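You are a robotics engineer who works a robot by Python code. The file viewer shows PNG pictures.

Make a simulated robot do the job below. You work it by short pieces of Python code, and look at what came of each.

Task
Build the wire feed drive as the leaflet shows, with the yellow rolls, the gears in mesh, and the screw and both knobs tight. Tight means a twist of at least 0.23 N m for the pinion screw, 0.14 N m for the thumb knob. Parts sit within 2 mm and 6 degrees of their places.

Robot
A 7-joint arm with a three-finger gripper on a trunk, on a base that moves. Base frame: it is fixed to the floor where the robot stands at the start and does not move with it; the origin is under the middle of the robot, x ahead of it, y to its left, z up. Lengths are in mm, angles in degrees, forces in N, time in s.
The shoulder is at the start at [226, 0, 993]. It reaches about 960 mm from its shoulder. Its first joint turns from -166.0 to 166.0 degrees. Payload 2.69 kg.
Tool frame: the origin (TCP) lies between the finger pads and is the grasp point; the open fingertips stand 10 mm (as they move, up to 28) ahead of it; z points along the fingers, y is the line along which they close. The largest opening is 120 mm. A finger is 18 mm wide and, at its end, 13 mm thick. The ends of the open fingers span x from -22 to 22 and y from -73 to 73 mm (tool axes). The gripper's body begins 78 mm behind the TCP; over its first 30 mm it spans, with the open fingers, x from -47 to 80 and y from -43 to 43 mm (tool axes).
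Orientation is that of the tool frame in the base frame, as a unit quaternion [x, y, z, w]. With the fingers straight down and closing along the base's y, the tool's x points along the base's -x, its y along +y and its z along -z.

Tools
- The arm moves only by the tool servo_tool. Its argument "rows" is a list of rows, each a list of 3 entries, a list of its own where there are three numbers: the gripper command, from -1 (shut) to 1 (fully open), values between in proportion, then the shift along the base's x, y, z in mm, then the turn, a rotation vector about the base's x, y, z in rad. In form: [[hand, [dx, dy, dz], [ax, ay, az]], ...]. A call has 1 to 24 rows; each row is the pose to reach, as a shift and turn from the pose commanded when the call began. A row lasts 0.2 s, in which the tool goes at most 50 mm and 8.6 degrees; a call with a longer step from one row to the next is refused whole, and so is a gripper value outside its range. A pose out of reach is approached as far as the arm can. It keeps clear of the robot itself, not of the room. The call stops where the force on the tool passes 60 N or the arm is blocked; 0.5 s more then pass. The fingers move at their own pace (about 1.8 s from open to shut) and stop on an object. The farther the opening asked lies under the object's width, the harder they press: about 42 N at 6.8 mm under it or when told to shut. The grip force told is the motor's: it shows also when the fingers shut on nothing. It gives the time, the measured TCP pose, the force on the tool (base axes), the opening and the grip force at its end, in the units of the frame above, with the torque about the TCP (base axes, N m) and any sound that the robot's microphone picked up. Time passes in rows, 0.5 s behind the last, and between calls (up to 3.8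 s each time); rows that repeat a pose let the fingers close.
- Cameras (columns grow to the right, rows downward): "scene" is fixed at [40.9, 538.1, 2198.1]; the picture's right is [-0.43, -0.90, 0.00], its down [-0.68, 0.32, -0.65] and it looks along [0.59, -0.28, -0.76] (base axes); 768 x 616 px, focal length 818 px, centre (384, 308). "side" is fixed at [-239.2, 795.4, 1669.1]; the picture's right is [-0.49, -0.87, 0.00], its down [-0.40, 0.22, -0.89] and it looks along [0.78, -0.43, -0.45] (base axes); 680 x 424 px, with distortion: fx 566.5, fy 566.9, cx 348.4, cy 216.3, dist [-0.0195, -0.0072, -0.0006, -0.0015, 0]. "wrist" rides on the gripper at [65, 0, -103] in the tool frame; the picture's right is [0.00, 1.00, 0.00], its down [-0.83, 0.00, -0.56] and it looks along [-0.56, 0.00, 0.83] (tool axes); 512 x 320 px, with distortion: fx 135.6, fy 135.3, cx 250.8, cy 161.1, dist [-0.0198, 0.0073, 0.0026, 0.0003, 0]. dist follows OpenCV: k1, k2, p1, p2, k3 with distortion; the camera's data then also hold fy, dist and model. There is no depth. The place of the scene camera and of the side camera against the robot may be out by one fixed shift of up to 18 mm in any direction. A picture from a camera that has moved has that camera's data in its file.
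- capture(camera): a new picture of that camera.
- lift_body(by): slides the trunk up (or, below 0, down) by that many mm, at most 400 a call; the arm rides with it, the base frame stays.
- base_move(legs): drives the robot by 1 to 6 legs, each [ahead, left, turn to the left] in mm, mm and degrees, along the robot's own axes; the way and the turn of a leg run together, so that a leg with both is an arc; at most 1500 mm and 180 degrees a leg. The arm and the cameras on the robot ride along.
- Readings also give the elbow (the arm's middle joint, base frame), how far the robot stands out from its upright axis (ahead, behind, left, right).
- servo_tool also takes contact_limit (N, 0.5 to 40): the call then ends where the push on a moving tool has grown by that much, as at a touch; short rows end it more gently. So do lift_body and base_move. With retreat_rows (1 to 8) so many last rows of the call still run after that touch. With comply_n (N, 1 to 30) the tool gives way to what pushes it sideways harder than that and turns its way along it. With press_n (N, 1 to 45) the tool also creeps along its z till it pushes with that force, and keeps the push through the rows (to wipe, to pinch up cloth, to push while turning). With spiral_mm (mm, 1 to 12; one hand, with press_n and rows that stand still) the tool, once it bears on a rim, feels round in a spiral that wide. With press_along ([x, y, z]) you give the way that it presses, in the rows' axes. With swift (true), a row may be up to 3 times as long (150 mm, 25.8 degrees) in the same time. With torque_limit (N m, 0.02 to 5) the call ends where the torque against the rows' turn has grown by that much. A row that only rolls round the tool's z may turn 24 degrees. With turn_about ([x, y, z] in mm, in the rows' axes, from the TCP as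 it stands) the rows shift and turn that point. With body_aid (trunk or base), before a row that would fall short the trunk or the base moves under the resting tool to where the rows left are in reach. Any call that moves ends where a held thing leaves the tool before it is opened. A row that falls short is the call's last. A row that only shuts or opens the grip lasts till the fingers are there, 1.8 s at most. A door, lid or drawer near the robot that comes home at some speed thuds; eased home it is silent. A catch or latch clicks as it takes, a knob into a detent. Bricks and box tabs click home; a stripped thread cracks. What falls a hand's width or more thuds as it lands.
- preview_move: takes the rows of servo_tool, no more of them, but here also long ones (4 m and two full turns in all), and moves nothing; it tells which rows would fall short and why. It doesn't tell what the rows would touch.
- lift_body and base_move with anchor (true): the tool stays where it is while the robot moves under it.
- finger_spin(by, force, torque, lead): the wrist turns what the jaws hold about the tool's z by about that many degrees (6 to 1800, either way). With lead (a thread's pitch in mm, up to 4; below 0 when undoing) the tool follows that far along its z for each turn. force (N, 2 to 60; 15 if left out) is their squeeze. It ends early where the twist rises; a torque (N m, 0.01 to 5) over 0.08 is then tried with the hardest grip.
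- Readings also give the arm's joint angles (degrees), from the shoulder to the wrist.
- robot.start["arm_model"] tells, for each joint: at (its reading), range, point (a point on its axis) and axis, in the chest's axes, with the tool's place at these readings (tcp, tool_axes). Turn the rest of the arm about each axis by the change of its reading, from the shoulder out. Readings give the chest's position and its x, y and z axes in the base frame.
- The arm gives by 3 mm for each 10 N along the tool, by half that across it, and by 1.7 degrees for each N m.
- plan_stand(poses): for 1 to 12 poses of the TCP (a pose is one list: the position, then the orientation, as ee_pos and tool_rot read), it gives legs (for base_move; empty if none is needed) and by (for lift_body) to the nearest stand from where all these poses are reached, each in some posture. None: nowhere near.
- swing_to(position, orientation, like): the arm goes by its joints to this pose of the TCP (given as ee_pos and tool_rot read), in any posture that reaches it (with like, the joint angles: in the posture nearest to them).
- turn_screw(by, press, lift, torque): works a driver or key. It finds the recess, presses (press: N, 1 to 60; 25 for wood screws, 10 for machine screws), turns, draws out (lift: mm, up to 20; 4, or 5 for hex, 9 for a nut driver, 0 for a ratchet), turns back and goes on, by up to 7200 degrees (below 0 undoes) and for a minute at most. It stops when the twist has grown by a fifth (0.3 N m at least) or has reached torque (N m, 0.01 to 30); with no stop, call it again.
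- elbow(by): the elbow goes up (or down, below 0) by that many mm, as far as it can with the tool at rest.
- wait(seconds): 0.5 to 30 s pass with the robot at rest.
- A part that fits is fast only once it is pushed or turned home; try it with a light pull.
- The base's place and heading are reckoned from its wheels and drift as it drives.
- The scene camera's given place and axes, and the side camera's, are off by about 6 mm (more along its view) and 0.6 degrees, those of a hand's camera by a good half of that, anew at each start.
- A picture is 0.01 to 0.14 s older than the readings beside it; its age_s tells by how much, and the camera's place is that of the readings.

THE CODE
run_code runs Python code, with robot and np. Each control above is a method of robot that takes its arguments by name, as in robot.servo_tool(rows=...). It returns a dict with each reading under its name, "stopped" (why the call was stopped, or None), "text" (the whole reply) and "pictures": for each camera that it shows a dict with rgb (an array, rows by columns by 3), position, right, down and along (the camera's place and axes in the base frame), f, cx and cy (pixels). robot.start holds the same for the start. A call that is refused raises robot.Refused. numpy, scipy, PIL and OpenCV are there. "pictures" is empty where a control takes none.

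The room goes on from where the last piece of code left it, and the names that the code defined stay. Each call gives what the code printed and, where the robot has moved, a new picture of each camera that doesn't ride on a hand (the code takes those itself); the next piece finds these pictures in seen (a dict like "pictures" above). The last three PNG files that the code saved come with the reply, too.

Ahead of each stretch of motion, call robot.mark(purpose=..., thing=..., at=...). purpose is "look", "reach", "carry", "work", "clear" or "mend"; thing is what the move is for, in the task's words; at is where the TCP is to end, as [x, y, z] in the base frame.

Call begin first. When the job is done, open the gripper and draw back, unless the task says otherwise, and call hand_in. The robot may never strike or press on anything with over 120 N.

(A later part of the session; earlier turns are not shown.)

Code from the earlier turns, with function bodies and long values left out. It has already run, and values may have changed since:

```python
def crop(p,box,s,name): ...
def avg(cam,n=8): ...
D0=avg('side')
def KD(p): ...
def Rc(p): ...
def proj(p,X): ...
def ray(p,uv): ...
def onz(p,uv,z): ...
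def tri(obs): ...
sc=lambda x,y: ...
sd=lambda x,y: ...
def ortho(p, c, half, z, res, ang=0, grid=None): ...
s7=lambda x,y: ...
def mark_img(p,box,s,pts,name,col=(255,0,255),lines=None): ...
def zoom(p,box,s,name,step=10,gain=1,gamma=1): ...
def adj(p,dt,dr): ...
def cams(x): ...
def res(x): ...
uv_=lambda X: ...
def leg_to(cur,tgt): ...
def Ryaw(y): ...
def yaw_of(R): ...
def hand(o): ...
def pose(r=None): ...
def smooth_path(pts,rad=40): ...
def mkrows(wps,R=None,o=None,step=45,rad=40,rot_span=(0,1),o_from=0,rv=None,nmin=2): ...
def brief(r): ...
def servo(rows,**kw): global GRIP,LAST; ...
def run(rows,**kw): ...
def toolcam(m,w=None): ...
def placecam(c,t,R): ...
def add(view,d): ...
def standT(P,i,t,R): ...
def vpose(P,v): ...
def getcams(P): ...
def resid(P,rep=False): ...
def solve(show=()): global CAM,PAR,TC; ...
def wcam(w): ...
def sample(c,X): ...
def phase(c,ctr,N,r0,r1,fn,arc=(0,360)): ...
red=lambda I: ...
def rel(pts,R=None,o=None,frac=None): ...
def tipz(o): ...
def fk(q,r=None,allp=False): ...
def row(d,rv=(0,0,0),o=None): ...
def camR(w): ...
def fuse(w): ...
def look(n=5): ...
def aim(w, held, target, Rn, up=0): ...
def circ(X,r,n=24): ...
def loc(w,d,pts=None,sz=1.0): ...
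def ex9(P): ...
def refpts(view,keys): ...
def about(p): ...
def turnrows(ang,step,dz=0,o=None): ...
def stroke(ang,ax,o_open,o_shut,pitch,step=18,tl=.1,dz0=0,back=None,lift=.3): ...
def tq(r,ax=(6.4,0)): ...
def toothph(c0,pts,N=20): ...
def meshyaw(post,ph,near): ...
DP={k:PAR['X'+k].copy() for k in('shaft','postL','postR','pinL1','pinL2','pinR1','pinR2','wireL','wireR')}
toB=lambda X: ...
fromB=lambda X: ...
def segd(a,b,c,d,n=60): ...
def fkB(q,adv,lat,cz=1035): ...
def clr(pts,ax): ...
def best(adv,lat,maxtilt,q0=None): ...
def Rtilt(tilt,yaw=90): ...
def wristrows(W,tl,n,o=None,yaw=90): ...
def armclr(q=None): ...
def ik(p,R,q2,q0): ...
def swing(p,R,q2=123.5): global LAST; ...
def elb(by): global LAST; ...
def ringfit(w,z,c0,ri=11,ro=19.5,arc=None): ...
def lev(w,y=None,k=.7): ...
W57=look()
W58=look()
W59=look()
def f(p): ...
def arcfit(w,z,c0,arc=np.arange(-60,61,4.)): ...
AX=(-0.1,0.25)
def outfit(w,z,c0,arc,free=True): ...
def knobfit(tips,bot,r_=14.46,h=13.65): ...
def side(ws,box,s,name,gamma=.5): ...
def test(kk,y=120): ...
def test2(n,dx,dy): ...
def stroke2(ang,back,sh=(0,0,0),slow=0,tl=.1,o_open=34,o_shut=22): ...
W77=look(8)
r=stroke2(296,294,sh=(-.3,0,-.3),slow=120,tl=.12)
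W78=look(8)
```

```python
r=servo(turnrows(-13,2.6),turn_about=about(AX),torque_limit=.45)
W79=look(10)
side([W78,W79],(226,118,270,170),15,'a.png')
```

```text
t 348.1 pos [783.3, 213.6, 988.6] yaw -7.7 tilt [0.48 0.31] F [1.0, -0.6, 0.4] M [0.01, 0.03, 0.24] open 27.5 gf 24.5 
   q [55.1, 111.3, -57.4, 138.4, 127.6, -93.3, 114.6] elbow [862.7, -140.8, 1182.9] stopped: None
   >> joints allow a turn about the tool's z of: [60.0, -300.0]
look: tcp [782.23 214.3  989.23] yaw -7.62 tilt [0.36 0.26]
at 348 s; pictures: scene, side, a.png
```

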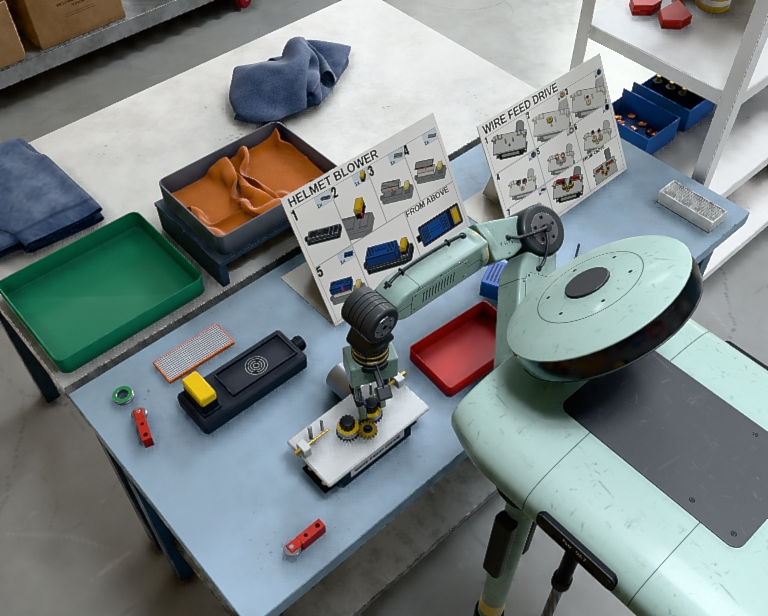

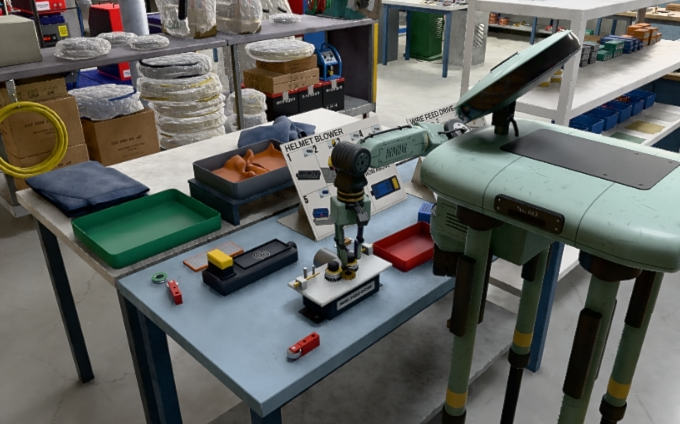

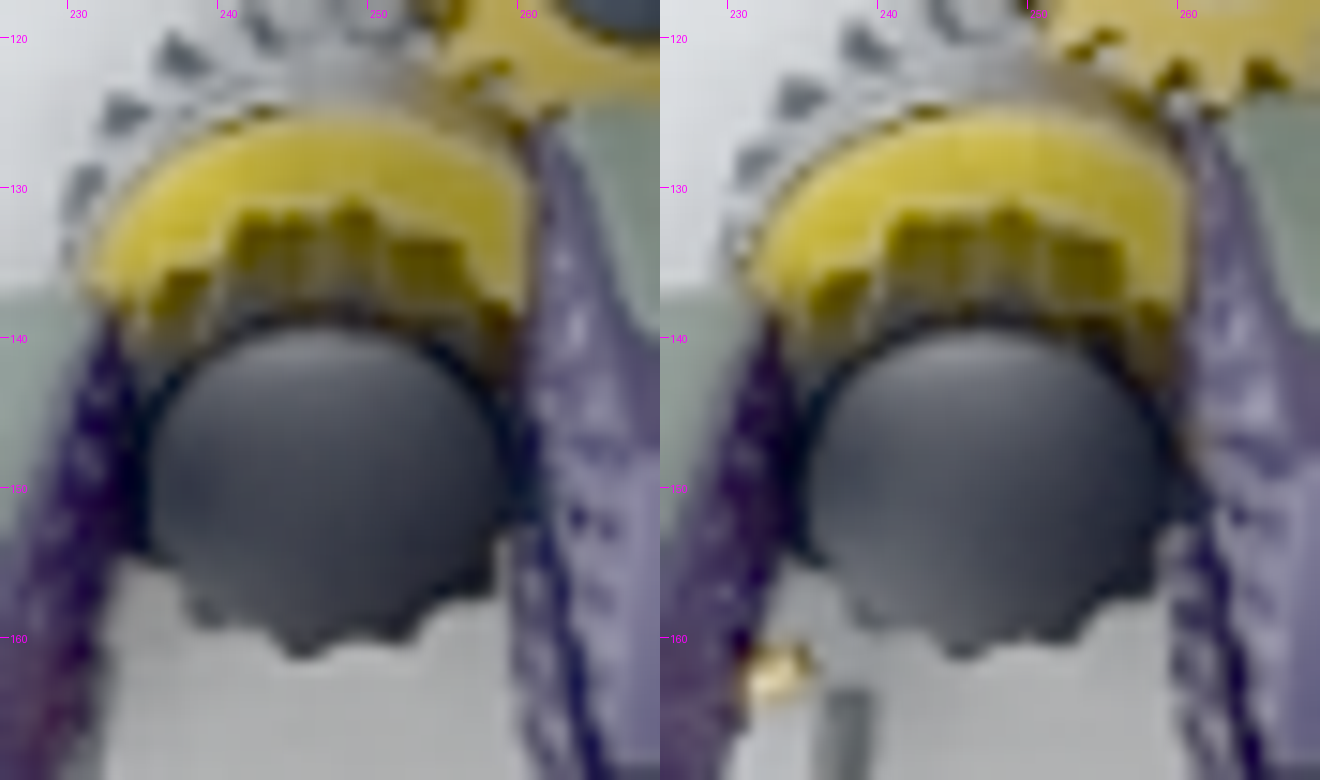

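```python
p0=pose()[0]
robot.mark(purpose='clear',thing='second thumb knob',at=[p0[0],p0[1],1022])
r=servo([row([0,0,0],o=34),row([0,0,12],o=34),row([0,0,33],o=34)])
W80=look(8); zoom(W80,(170,75,330,205),6,'b.png',gamma=.7)
A0=np.array([644.6,393.0,887])+[-3.5,1.2,0]
robot.mark(purpose='reach',thing='first red arm',at=[A0[0],A0[1],908])
rows=mkrows([[p0[0]-25,p0[1]+25,1035],[A0[0]+10,A0[1]-10,1020],[A0[0],A0[1],938]],R=Ryaw(106.8),o=36,rad=60,rot_span=(0,.92))
t=robot.preview_move(rows=rows[-24:])['text']; print(len(rows),t); assert t.startswith('every')
r=run(rows)
W81=look(8); zoom(W81,(195,100,300,205),10,'a.png',gamma=.8)
```

```text
t 349.4 pos [782.7, 213.1, 1023.7] yaw -8.3 tilt [0.38 0.43] F [0.5, -0.6, -0.2] M [0.04, -0.01, 0.03] open 33.5 gf 0.0 
   q [55.1, 112.8, -53.3, 134.7, 131.3, -96.5, 114.2] elbow [856.2, -137.3, 1192.5] stopped: None
   >> joints allow a turn about the tool's z of: [60.0, -300.0]
look: tcp [ 783.07  212.96 1023.44] yaw -8.15 tilt [0.56 0.37]
16 every row is in reach
t 353.1 pos [640.7, 393.1, 937.1] yaw 107.2 tilt [-0.07 -0.09] F [-0.7, 0.4, -0.1] M [-0.01, 0.01, -0.02] open 36.4 gf 0.2 
   q [1.6, 101.6, -71.7, 127.7, 110.6, -97.0, 38.2] elbow [913.9, 165.8, 1118.4] stopped: None
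   >> joints allow a turn about the tool's z of: [140.0, -210.0]
look: tcp [641.06 394.34 937.16] yaw 107.29 tilt [-0.    0.02]
at 353 s; pictures: scene, side, b.png, a.png
```

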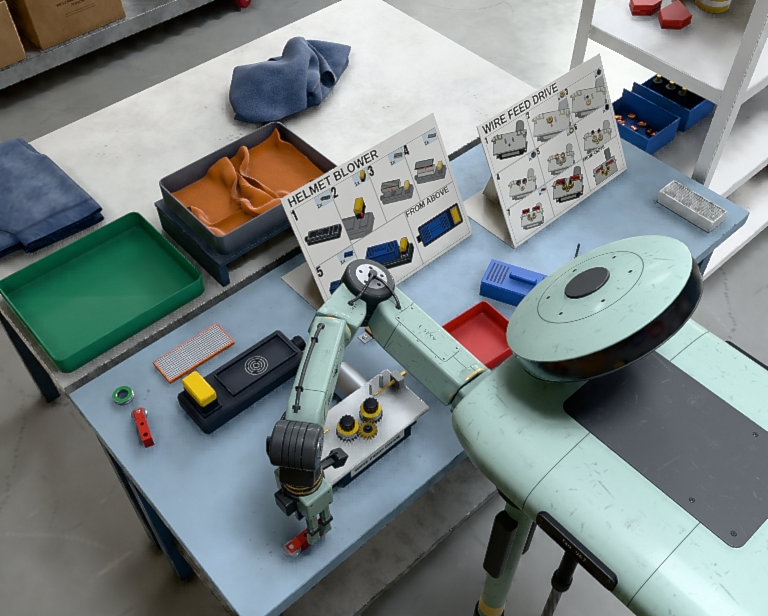

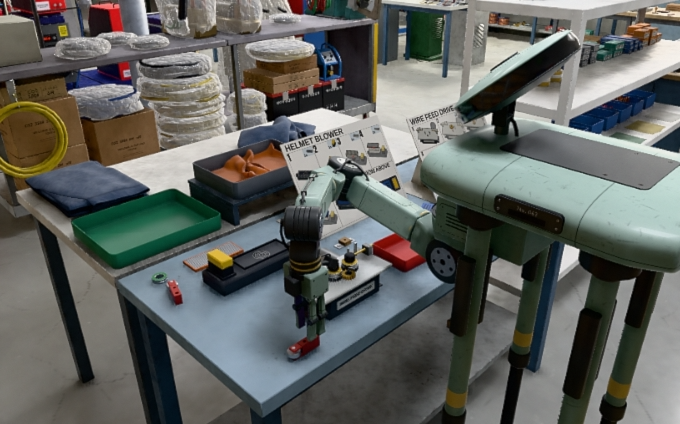

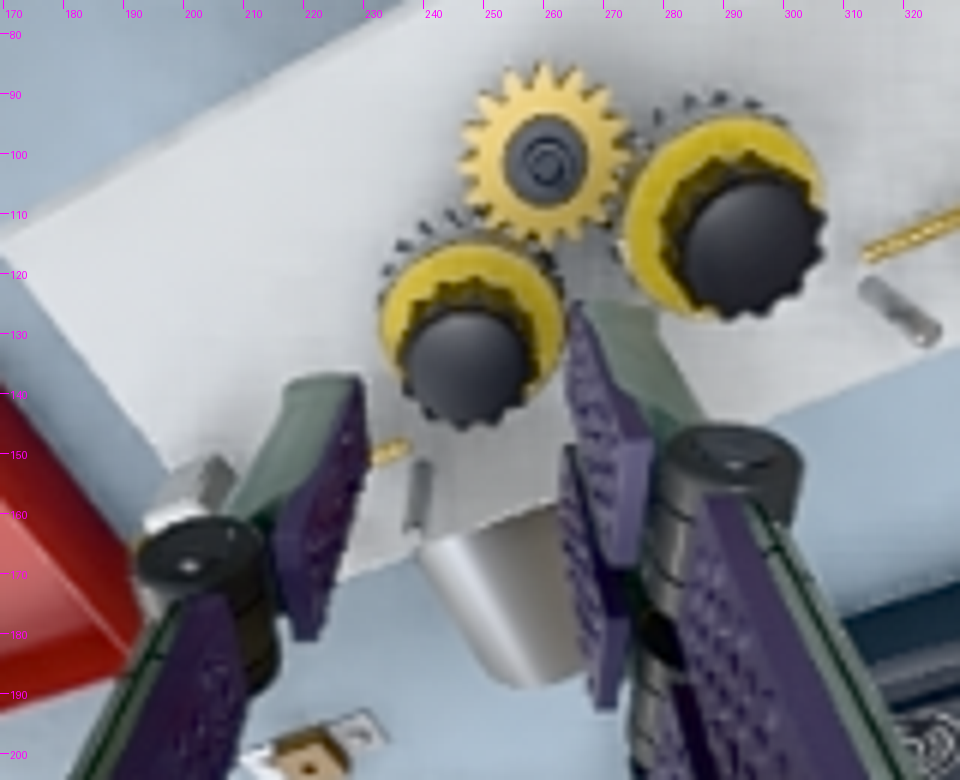

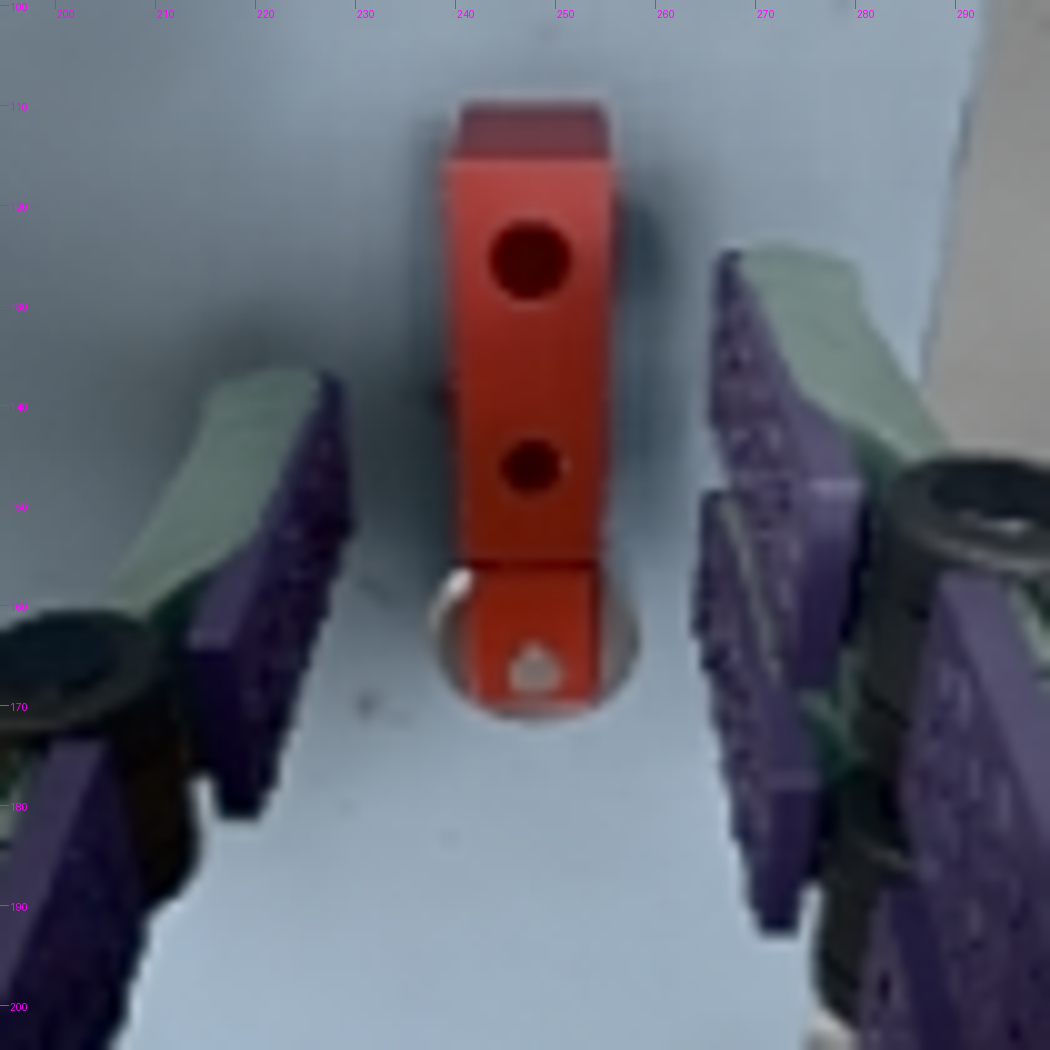

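```python
zt=W81['tcp'][2]-860.5
print(onz(TC,(240.5,109.7),zt),onz(TC,(255.2,109.7),zt))
for h in (22,24,26,28):
    print(h,[onz(TC,uv,zt-h)[:2].round(1).tolist() for uv in [(238.9,115.2),(256,115.2),(247.5,125.4),(247.5,146),(248,166.8),(241,155.8),(254.7,155.8)]])
print(tri([(wcam(W81),(247.5,125.4))]+[(placecam if 0 else CAM['D'],proj(CAM['D'],np.array([648.4,380.6,887.])))]))
zoom(D0,(275,322,335,372),18,'a.png')
for W in (W57,W58): pass
zoom(W58,(0,0,200,256),4,'b.png',step=0)
```

```text
[24.31 -9.13 76.66] [24.33  9.26 76.66]
22 [[23.3, -9.6], [23.3, 9.5], [11.5, -0.1], [-15.4, -0.4], [-48.2, -0.1], [-30.0, -9.2], [-30.0, 9.0]]
24 [[23.8, -9.4], [23.8, 9.5], [12.2, -0.1], [-14.4, -0.3], [-46.7, -0.0], [-28.8, -9.0], [-28.8, 9.0]]
26 [[24.3, -9.3], [24.4, 9.4], [12.9, -0.0], [-13.3, -0.3], [-45.2, 0.0], [-27.6, -8.9], [-27.6, 8.9]]
28 [[24.9, -9.1], [24.9, 9.3], [13.6, 0.0], [-12.3, -0.2], [-43.8, 0.1], [-26.4, -8.7], [-26.4, 8.8]]
(array([645.37, 381.51, 889.35]), [[-0.3, 0.3], [0.2, 0.1]])
at 353 s; pictures: a.png, b.png
```

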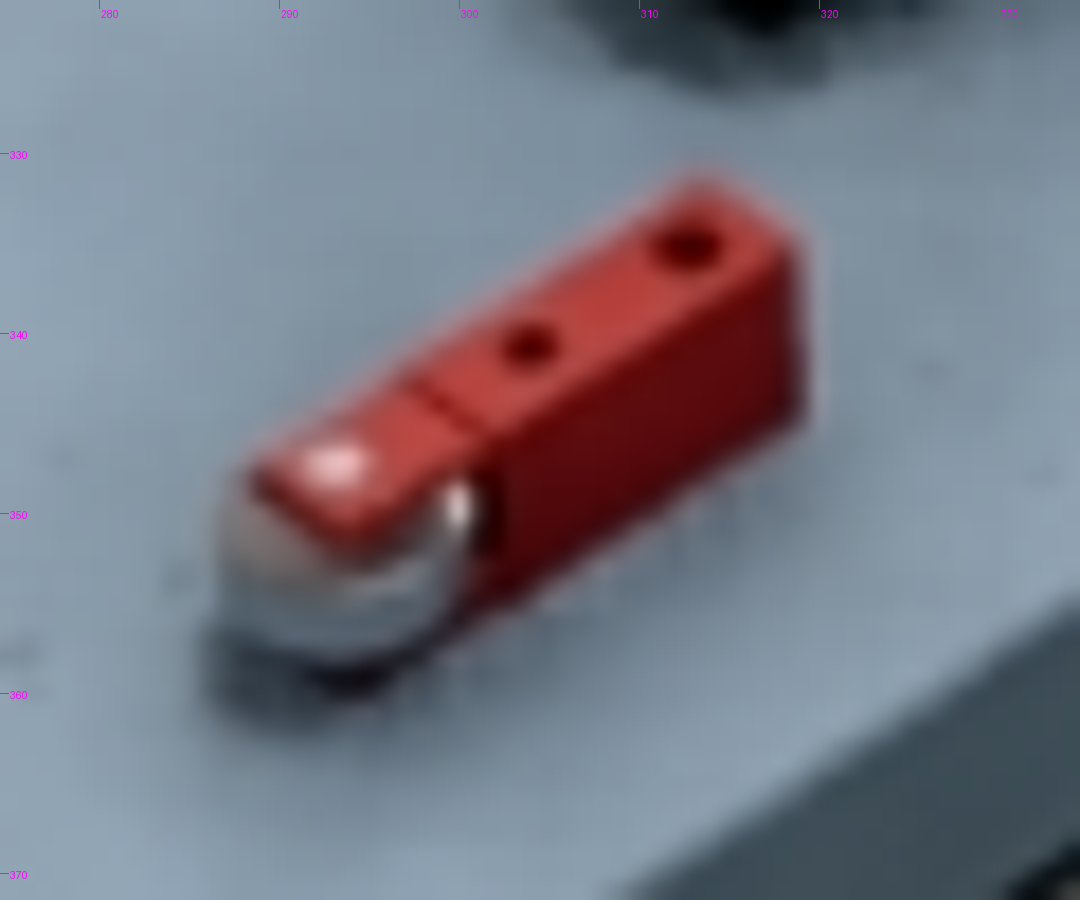

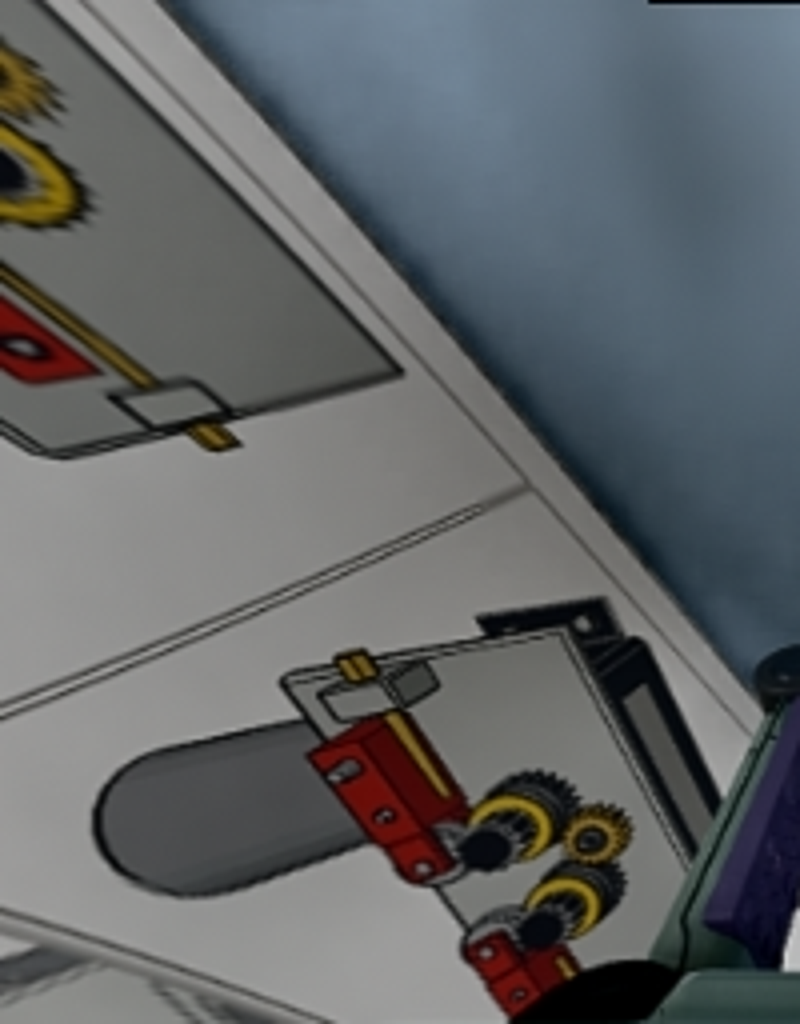

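```python
d,rv=aim(W81,[0,0,21.6],[-0.2,-0.15,zt-26],lev(W81)); print(d,np.degrees(rv))
r=servo([row([d[0],d[1],d[2]*.45],rv),row([d[0],d[1],d[2]*.85],rv,o=30),row(d,rv,o=27),row(d,rv,o=10.5)])
W82=look(8); zoom(W82,(200,105,295,205),10,'a.png',gamma=.8)
```

```text
[  0.08   0.25 -29.06] [-0.02 -0.   -0.  ]
t 354.6 pos [641.3, 394.1, 908.3] yaw 107.2 tilt [-0.07 -0.09] F [0.0, -0.3, 1.1] M [0.02, 0.0, -0.02] open 17.9 gf 31.9 
   q [1.6, 99.5, -75.2, 129.4, 106.9, -95.2, 38.7] elbow [918.1, 167.1, 1101.5] stopped: None
   >> joints allow a turn about the tool's z of: [140.0, -210.0]
look: tcp [641.09 394.52 908.04] yaw 107.32 tilt [0.05 0.  ]
at 355 s; pictures: scene, side, a.png
```

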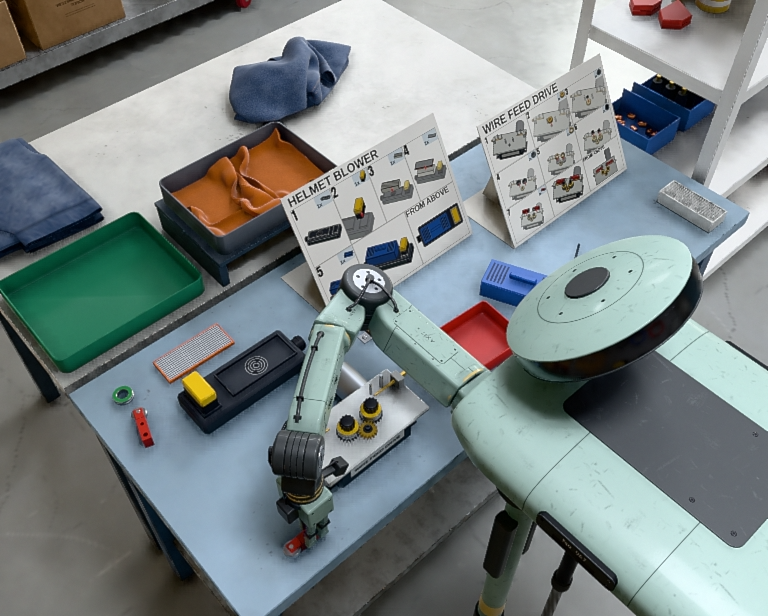

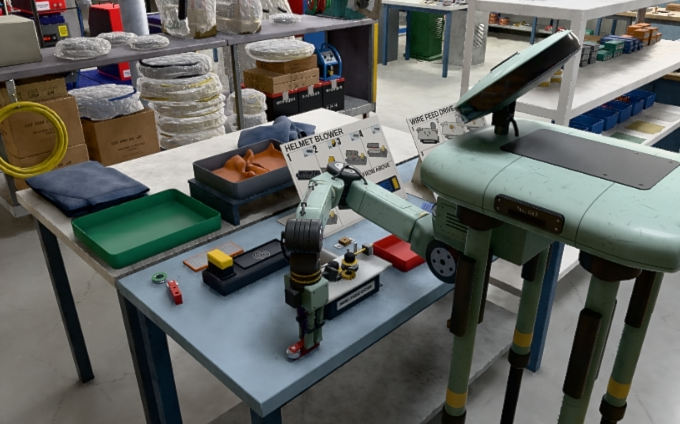

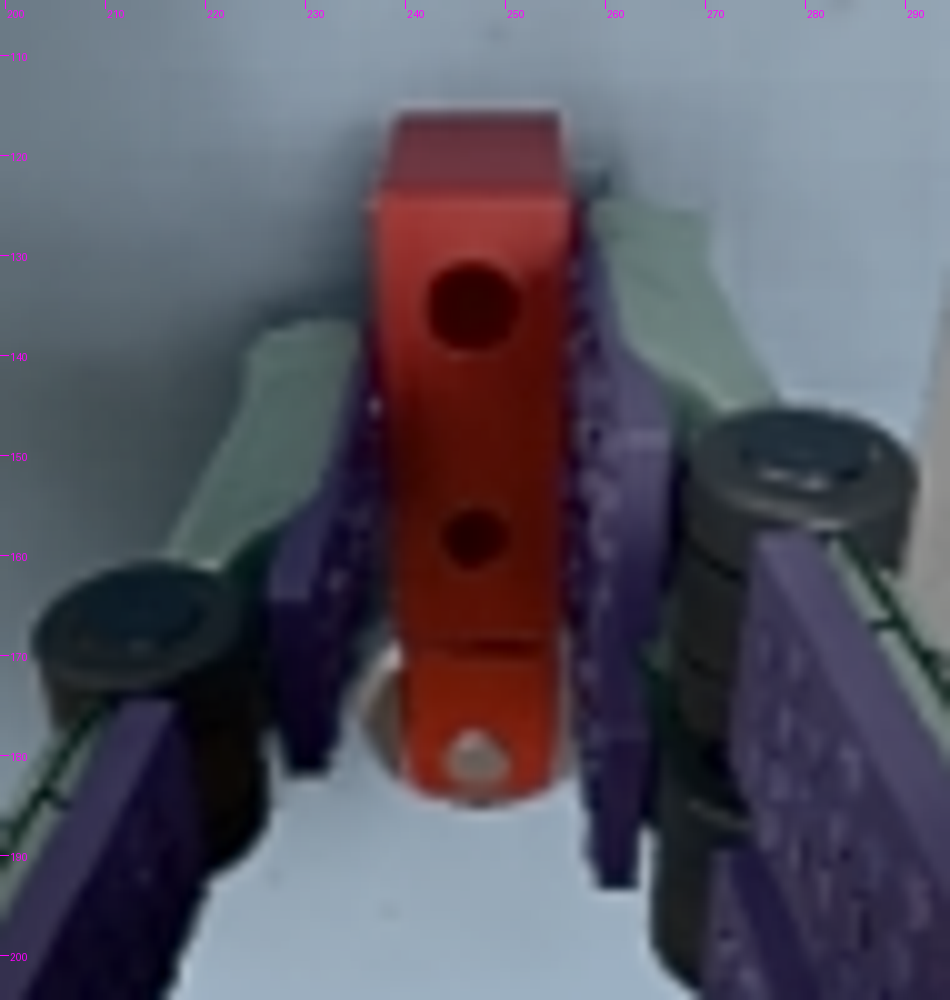

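```python
HB=onz(TC,(246.8,135.0),21.5); HS=onz(TC,(247.0,158.2),21.5); print(HB,HS)
OFF=np.array([-3.2,0.5,0]); PM=(DP['pinR1']+DP['pinR2'])/2+OFF
robot.mark(purpose='carry',thing='first red arm onto the right pins',at=[PM[0],PM[1],982])
p0=pose()[0]
rows=mkrows([[p0[0],p0[1],1048],[PM[0],PM[1],1048],[PM[0],PM[1],1024]],R=Ryaw(106),rad=45,step=42)
t=robot.preview_move(rows=rows[-24:])['text']; print(len(rows),t); assert t.startswith('every')
r=run(rows)
W83=look(8); zoom(W83,(195,70,315,205),8,'a.png',gamma=.8); side([W82,W83],(228,110,268,190),12,'b.png',gamma=.7)
for k in DP: print(k,proj(wcam(W83),DP[k]+OFF))
```

```text
[13.38 -0.12 21.5 ] [-12.85  -0.28  21.5 ]
12 every row is in reach
t 357.5 pos [827.5, 182.4, 1025.2] yaw 105.8 tilt [0.39 0.14] F [0.5, -0.4, -1.4] M [-0.02, -0.05, -0.02] open 17.9 gf 30.5 
   q [58.0, 105.6, -53.6, 131.6, 126.6, -104.3, -6.1] elbow [856.2, -160.9, 1150.6] stopped: None
   >> joints allow a turn about the tool's z of: [60.0, -170.0]
look: tcp [ 827.85  182.93 1024.9 ] yaw 105.74 tilt [0.27 0.35]
shaft [284.56 168.24]
postL [270.96 189.77]
postR [274.01 161.9 ]
pinL1 [248.87 213.31]
pinL2 [248.96 202.02]
pinR1 [247.01 122.79]
pinR2 [247.87 141.68]
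wireL [257.63 193.61]
wireR [259.28 140.37]
washer [284.77 168.86]
at 357 s; pictures: scene, side, a.png, b.png
```

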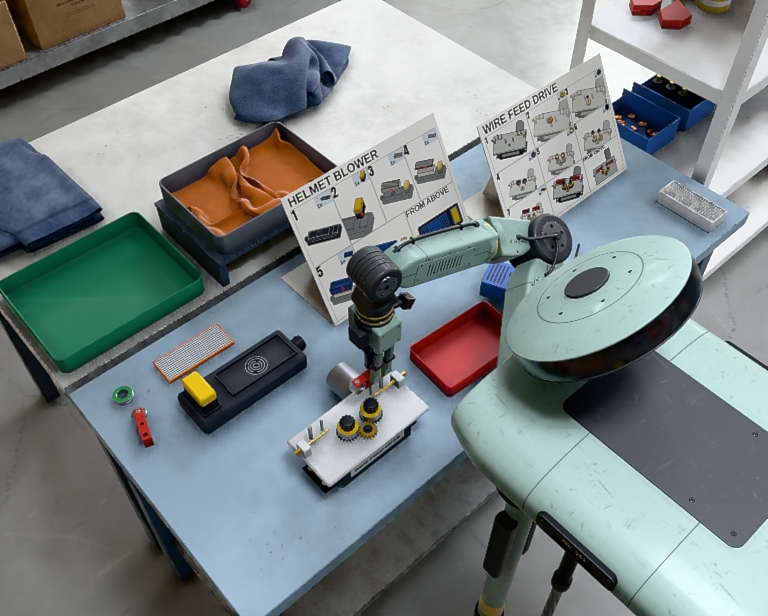

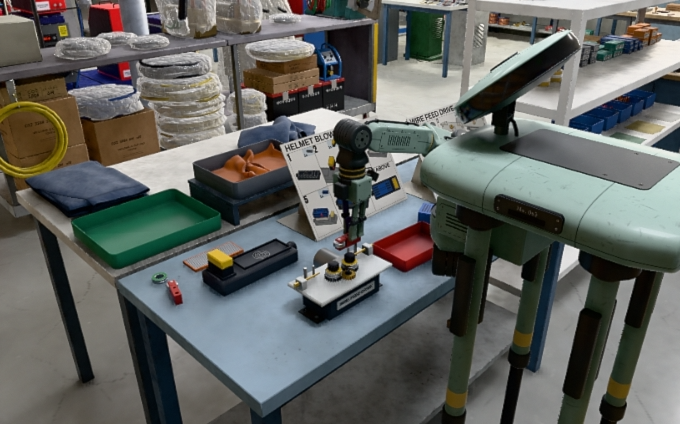

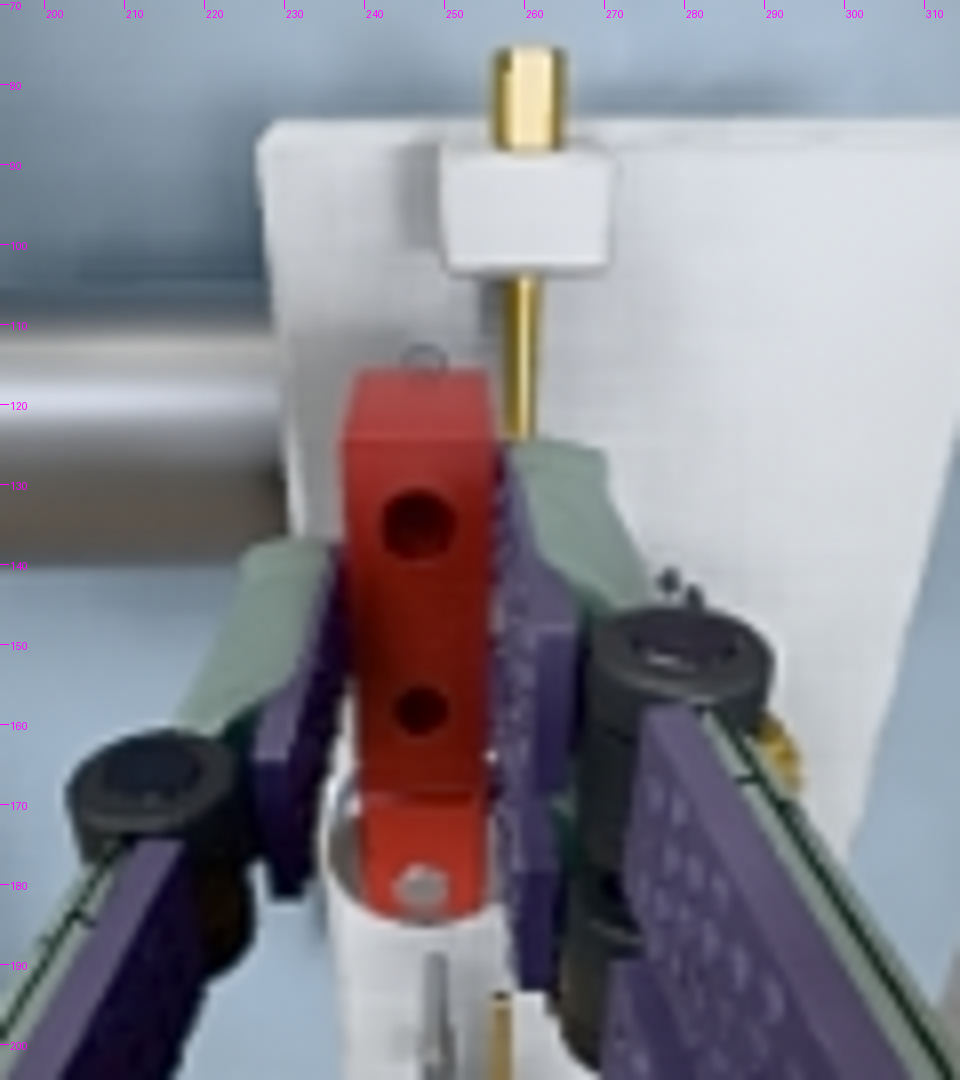

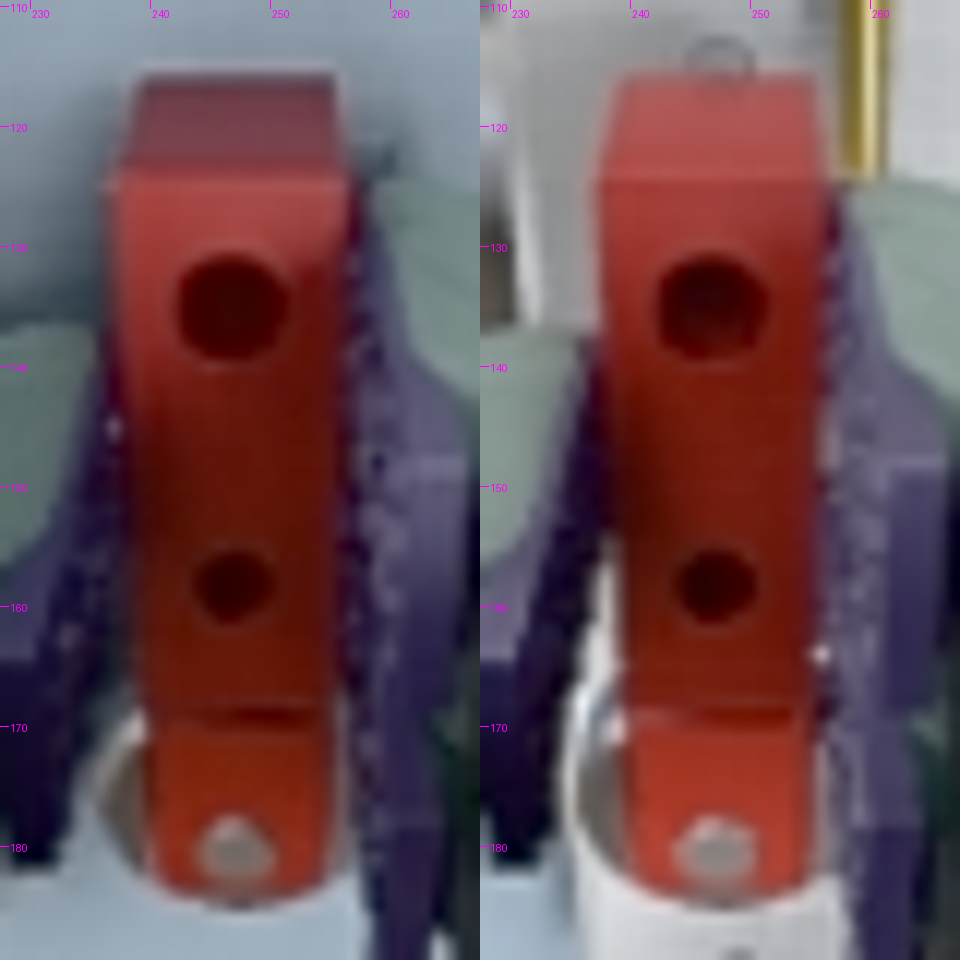

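```python
zoom(W83,(232,182,272,228),20,'a.png',gamma=1.3)
zoom(W59,(255,10,325,80),12,'b.png',gamma=1.3)
zoom(W83,(235,70,280,120),18,'c.png',gamma=1.5)
c=wcam(W83)
print(onz(c,(247.4,112.5),934.6)+W83['R'].apply([-4,0,0]), DP['pinR1']+OFF)
```

```text
[832.76 170.63 934.62] [832.65 169.48 969.74]
at 357 s; pictures: a.png, b.png, c.png
```

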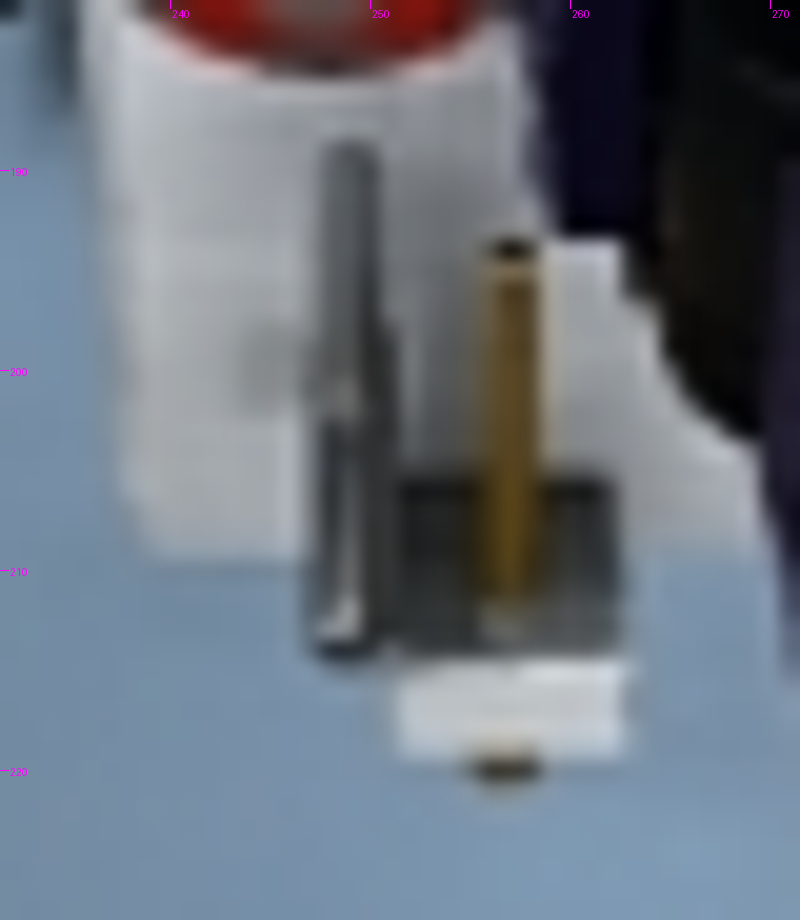

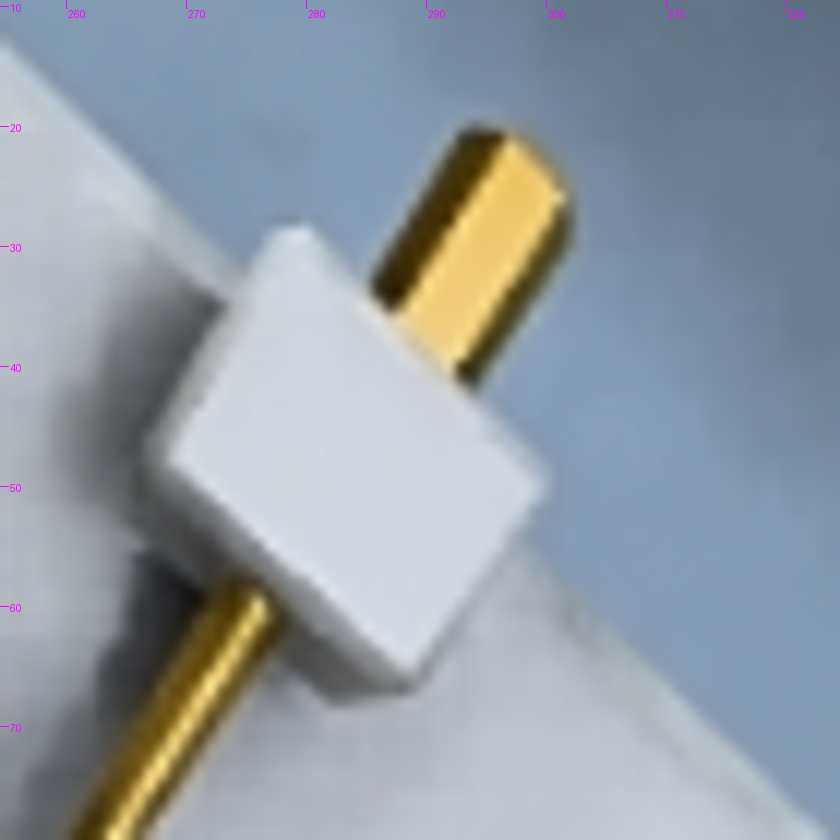

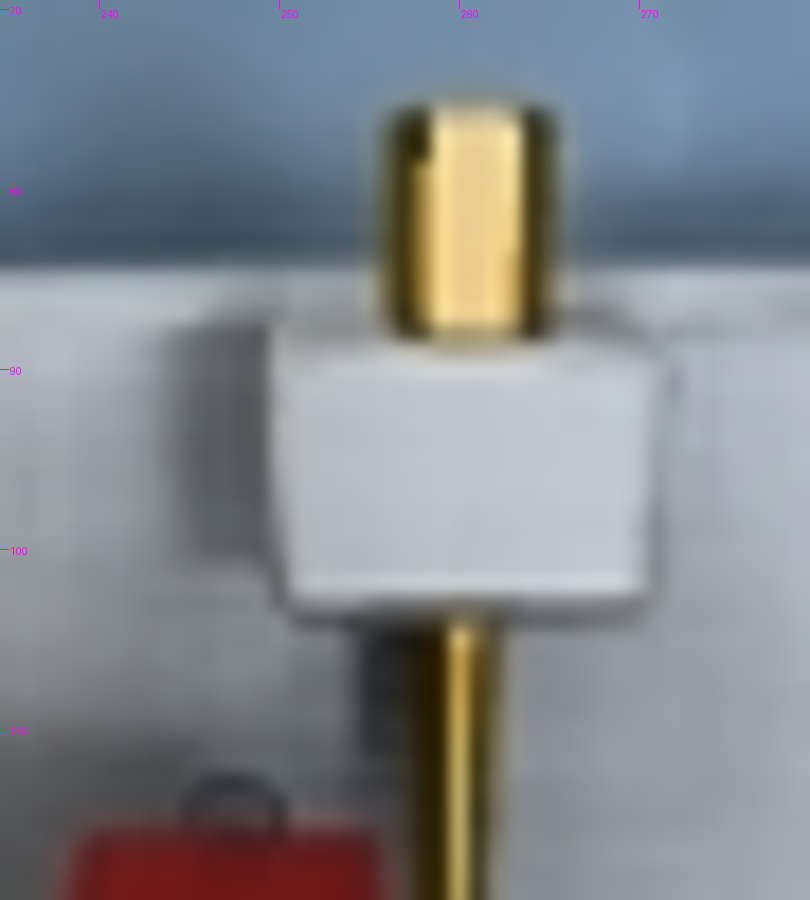

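```python
c59=placecam(TC,W59['t2'],W59['R2'])
DP['nozR']=onz(c59,(297.7,23.9),950.4); print(DP['nozR'])
ax_=np.array([np.cos(np.radians(106)),np.sin(np.radians(106)),0]); print((DP['nozR']-DP['pinR1'])@ax_,(DP['nozR']-DP['pinR1'])@[ax_[1],-ax_[0],0])
DP['footR1']=np.r_[DP['pinR1'][:2],934.6]-4*ax_
DP['footL2']=np.r_[DP['pinL2'][:2],934.6]-2.5*ax_
T=loc(W83,{'nozR':(260.6,75.1),'footR1':(247.5,112.4),'footL2':(249.0,188.5),'pinL1':(248.8,213.6),'wireL':(257.1,193.9)},DP)
b_,s_=T(DP['pinR1']),T(DP['pinR2']); print(b_,s_,HB,HS)
for k in ['pinL1','pinL2','pinR2','pinR1','wireL','wireR','postL','postR']: print(k,((DP[k]-DP['shaft'])@ax_).round(1),((DP[k]-DP['shaft'])@[ax_[1],-ax_[0],0]).round(1))
```

```text
[834.   119.31 950.4 ]
-47.23184096003533 -15.474612409840724
loc [ 2.96 -1.14 -0.11  0.   -0.    0.01] res [ 0.    0.15 -0.11 -0.28 -0.02  0.22 -0.16 -0.06  0.29 -0.05]
[13.95 -1.04 54.99] [-12.28  -0.38  59.57] [13.38 -0.12 21.5 ] [-12.85  -0.28  21.5 ]
pinL1 85.0 59.7
pinL2 58.8 59.3
pinR2 -58.7 59.5
pinR1 -85.0 60.1
wireL 53.9 43.5
wireR -53.7 44.0
postL 27.7 22.9
postR -28.2 23.2
at 357 s; pictures: none, as the robot has not moved
```

```python
hm=(HB+HS)/2; hm[2]=47.5
d,rv=aim(W83,hm,[0.83,-0.7,57.3],lev(W83,yaw_of(W83['R'])+.65,k=.8)); print(d,np.degrees(rv))
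rows=[row([d[0],d[1],-z],rv) for z in (3,5.5,7.5,9.5,11.5,13.5,16,20,24,28,32,36,39,41,42.5,44,45.5,47)]
r=servo(rows,contact_limit=5)
W84=look(8); zoom(W84,(195,70,315,205),8,'a.png',gamma=.8); side([W83,W84],(228,110,268,190),12,'b.png',gamma=.7)
```

```text
[ 0.86 -0.12 -9.8 ] [-0.28  0.22  0.65]
t 361.2 pos [829.3, 182.4, 983.2] yaw 106.4 tilt [ 0.11 -0.23] F [0.3, 0.1, 0.4] M [0.07, -0.01, 0.0] open 17.9 gf 31.3 
   q [60.1, 105.8, -59.7, 135.6, 122.9, -98.5, -7.9] elbow [852.0, -173.0, 1150.4] stopped: stopped in row 16: the force on the tool changed by as much as was asked; the commanded pose now lies on the row's line, as far along as the tool got
   >> joints allow a turn about the tool's z of: [70.0, -170.0]
   >> stopped in row 16: the force on the tool changed by as much as was asked; the commanded pose now lies on the row's line, as far along as the tool got
look: tcp [829.45 182.86 983.41] yaw 106.28 tilt [ 0.16 -0.03]
at 361 s; pictures: scene, side, a.png, b.png
```

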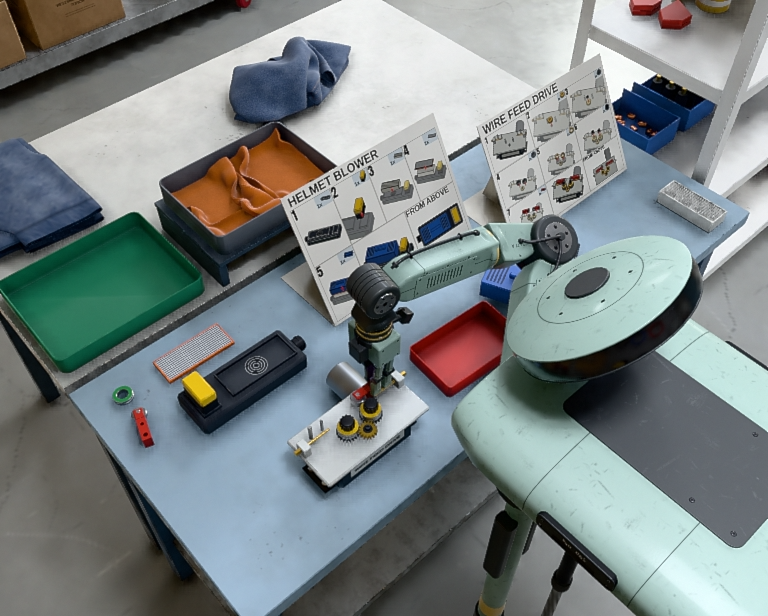

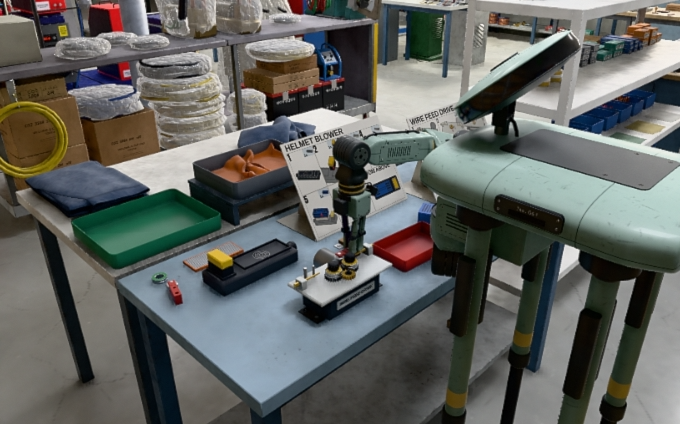

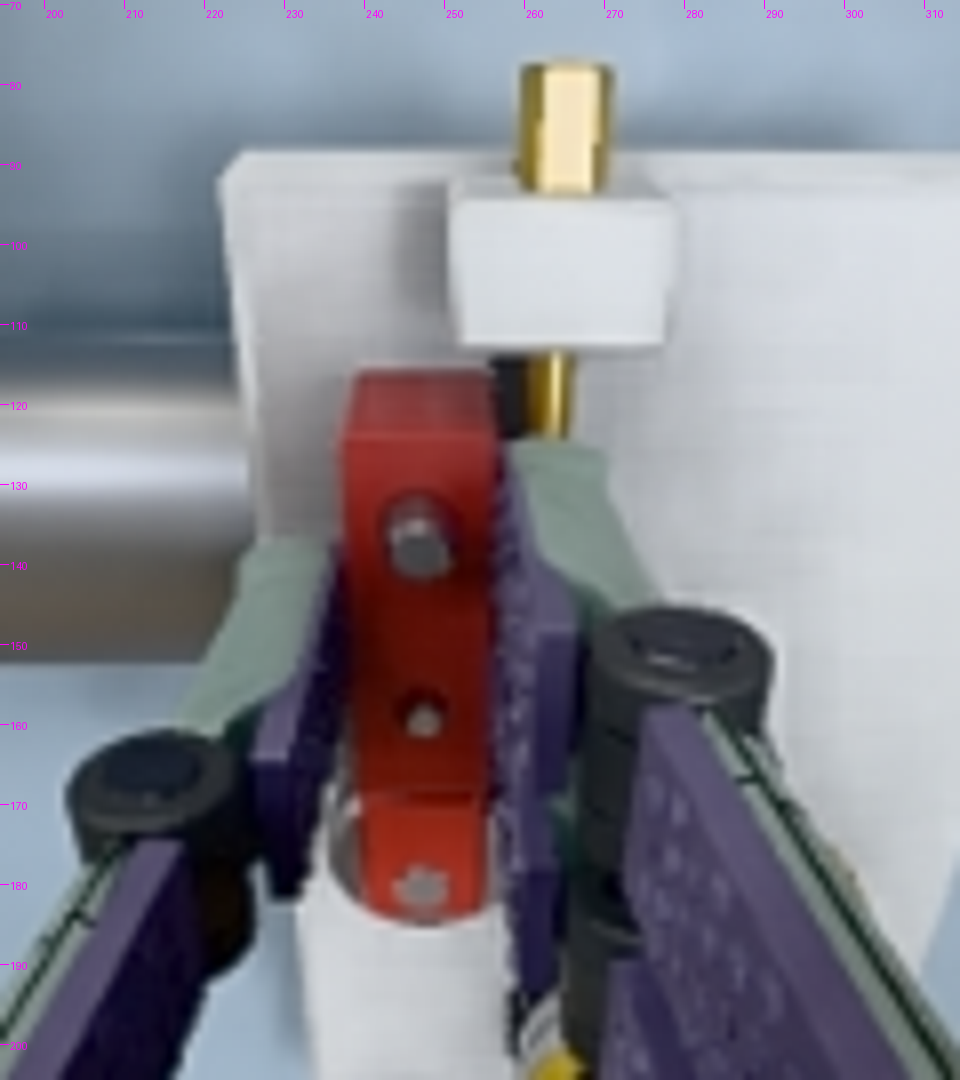

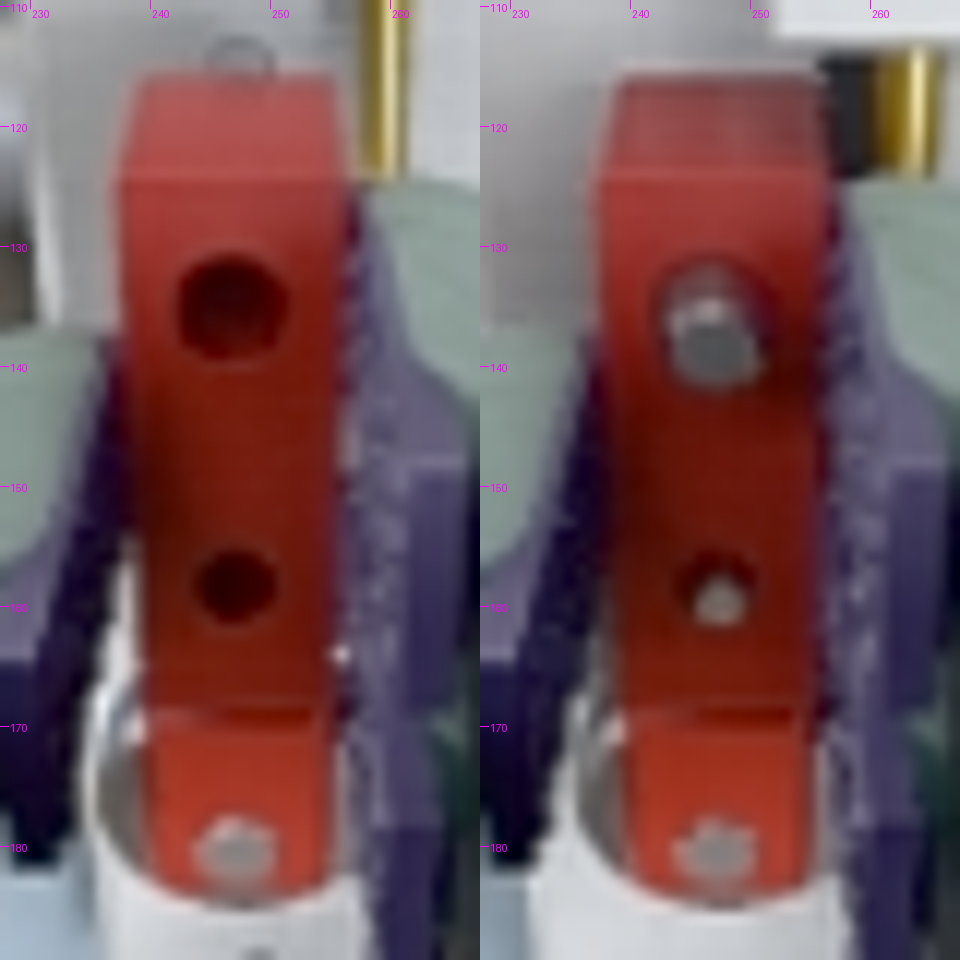

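```python
p0=pose()[0]
robot.mark(purpose='clear',thing='first red arm',at=[p0[0],p0[1],1020])
r=servo([row([0,0,0.3],o=25),row([0,0,12],o=25),row([0,0,37],o=28)])
W85=look(8); zoom(W85,(195,70,315,205),8,'b.png',gamma=.8)
B1=np.array([972.1,601.0,886.5])+[-3.0,1.2,0]
robot.mark(purpose='reach',thing='second red arm',at=[B1[0],B1[1],908])
rows=mkrows([[p0[0]+12,p0[1]+25,1035],[B1[0]-8,B1[1]-10,1025],[B1[0],B1[1],938]],R=Ryaw(179),o=36,rad=55,rot_span=(0,.9))
t=robot.preview_move(rows=rows[-23:]+[row(np.array(rows[-1][1])-[0,0,32],rows[-1][2])])['text']; print(len(rows),t); assert t.startswith('every')
r=run(rows)
W86=look(8); zoom(W86,(195,100,300,205),10,'a.png',gamma=.8)
```

```text
t 362.4 pos [829.0, 182.7, 1020.7] yaw 106.4 tilt [ 0.02 -0.16] F [-0.1, 0.2, 0.1] M [0.01, -0.01, 0.01] open 27.8 gf 0.0 
   q [59.6, 107.7, -55.1, 131.7, 127.0, -101.9, -8.4] elbow [848.1, -169.3, 1161.4] stopped: None
   >> joints allow a turn about the tool's z of: [50.0, -170.0]
look: tcp [ 829.3   182.49 1020.6 ] yaw 106.24 tilt [ 0.08 -0.06]
13 every row is in reach
t 365.5 pos [969.3, 601.1, 936.4] yaw 178.7 tilt [-0.11  0.  ] F [0.5, -0.5, -0.1] M [-0.03, 0.02, -0.01] open 35.8 gf 0.1 
   q [-16.1, 101.4, -87.0, 45.1, 96.1, -100.1, -100.6] elbow [864.1, 261.3, 1109.7] stopped: None
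   >> joints allow a turn about the tool's z of: [270.0, -70.0]
look: tcp [969.59 602.1  936.4 ] yaw 178.83 tilt [-0.08  0.04]
at 365 s; pictures: scene, side, b.png, a.png
```

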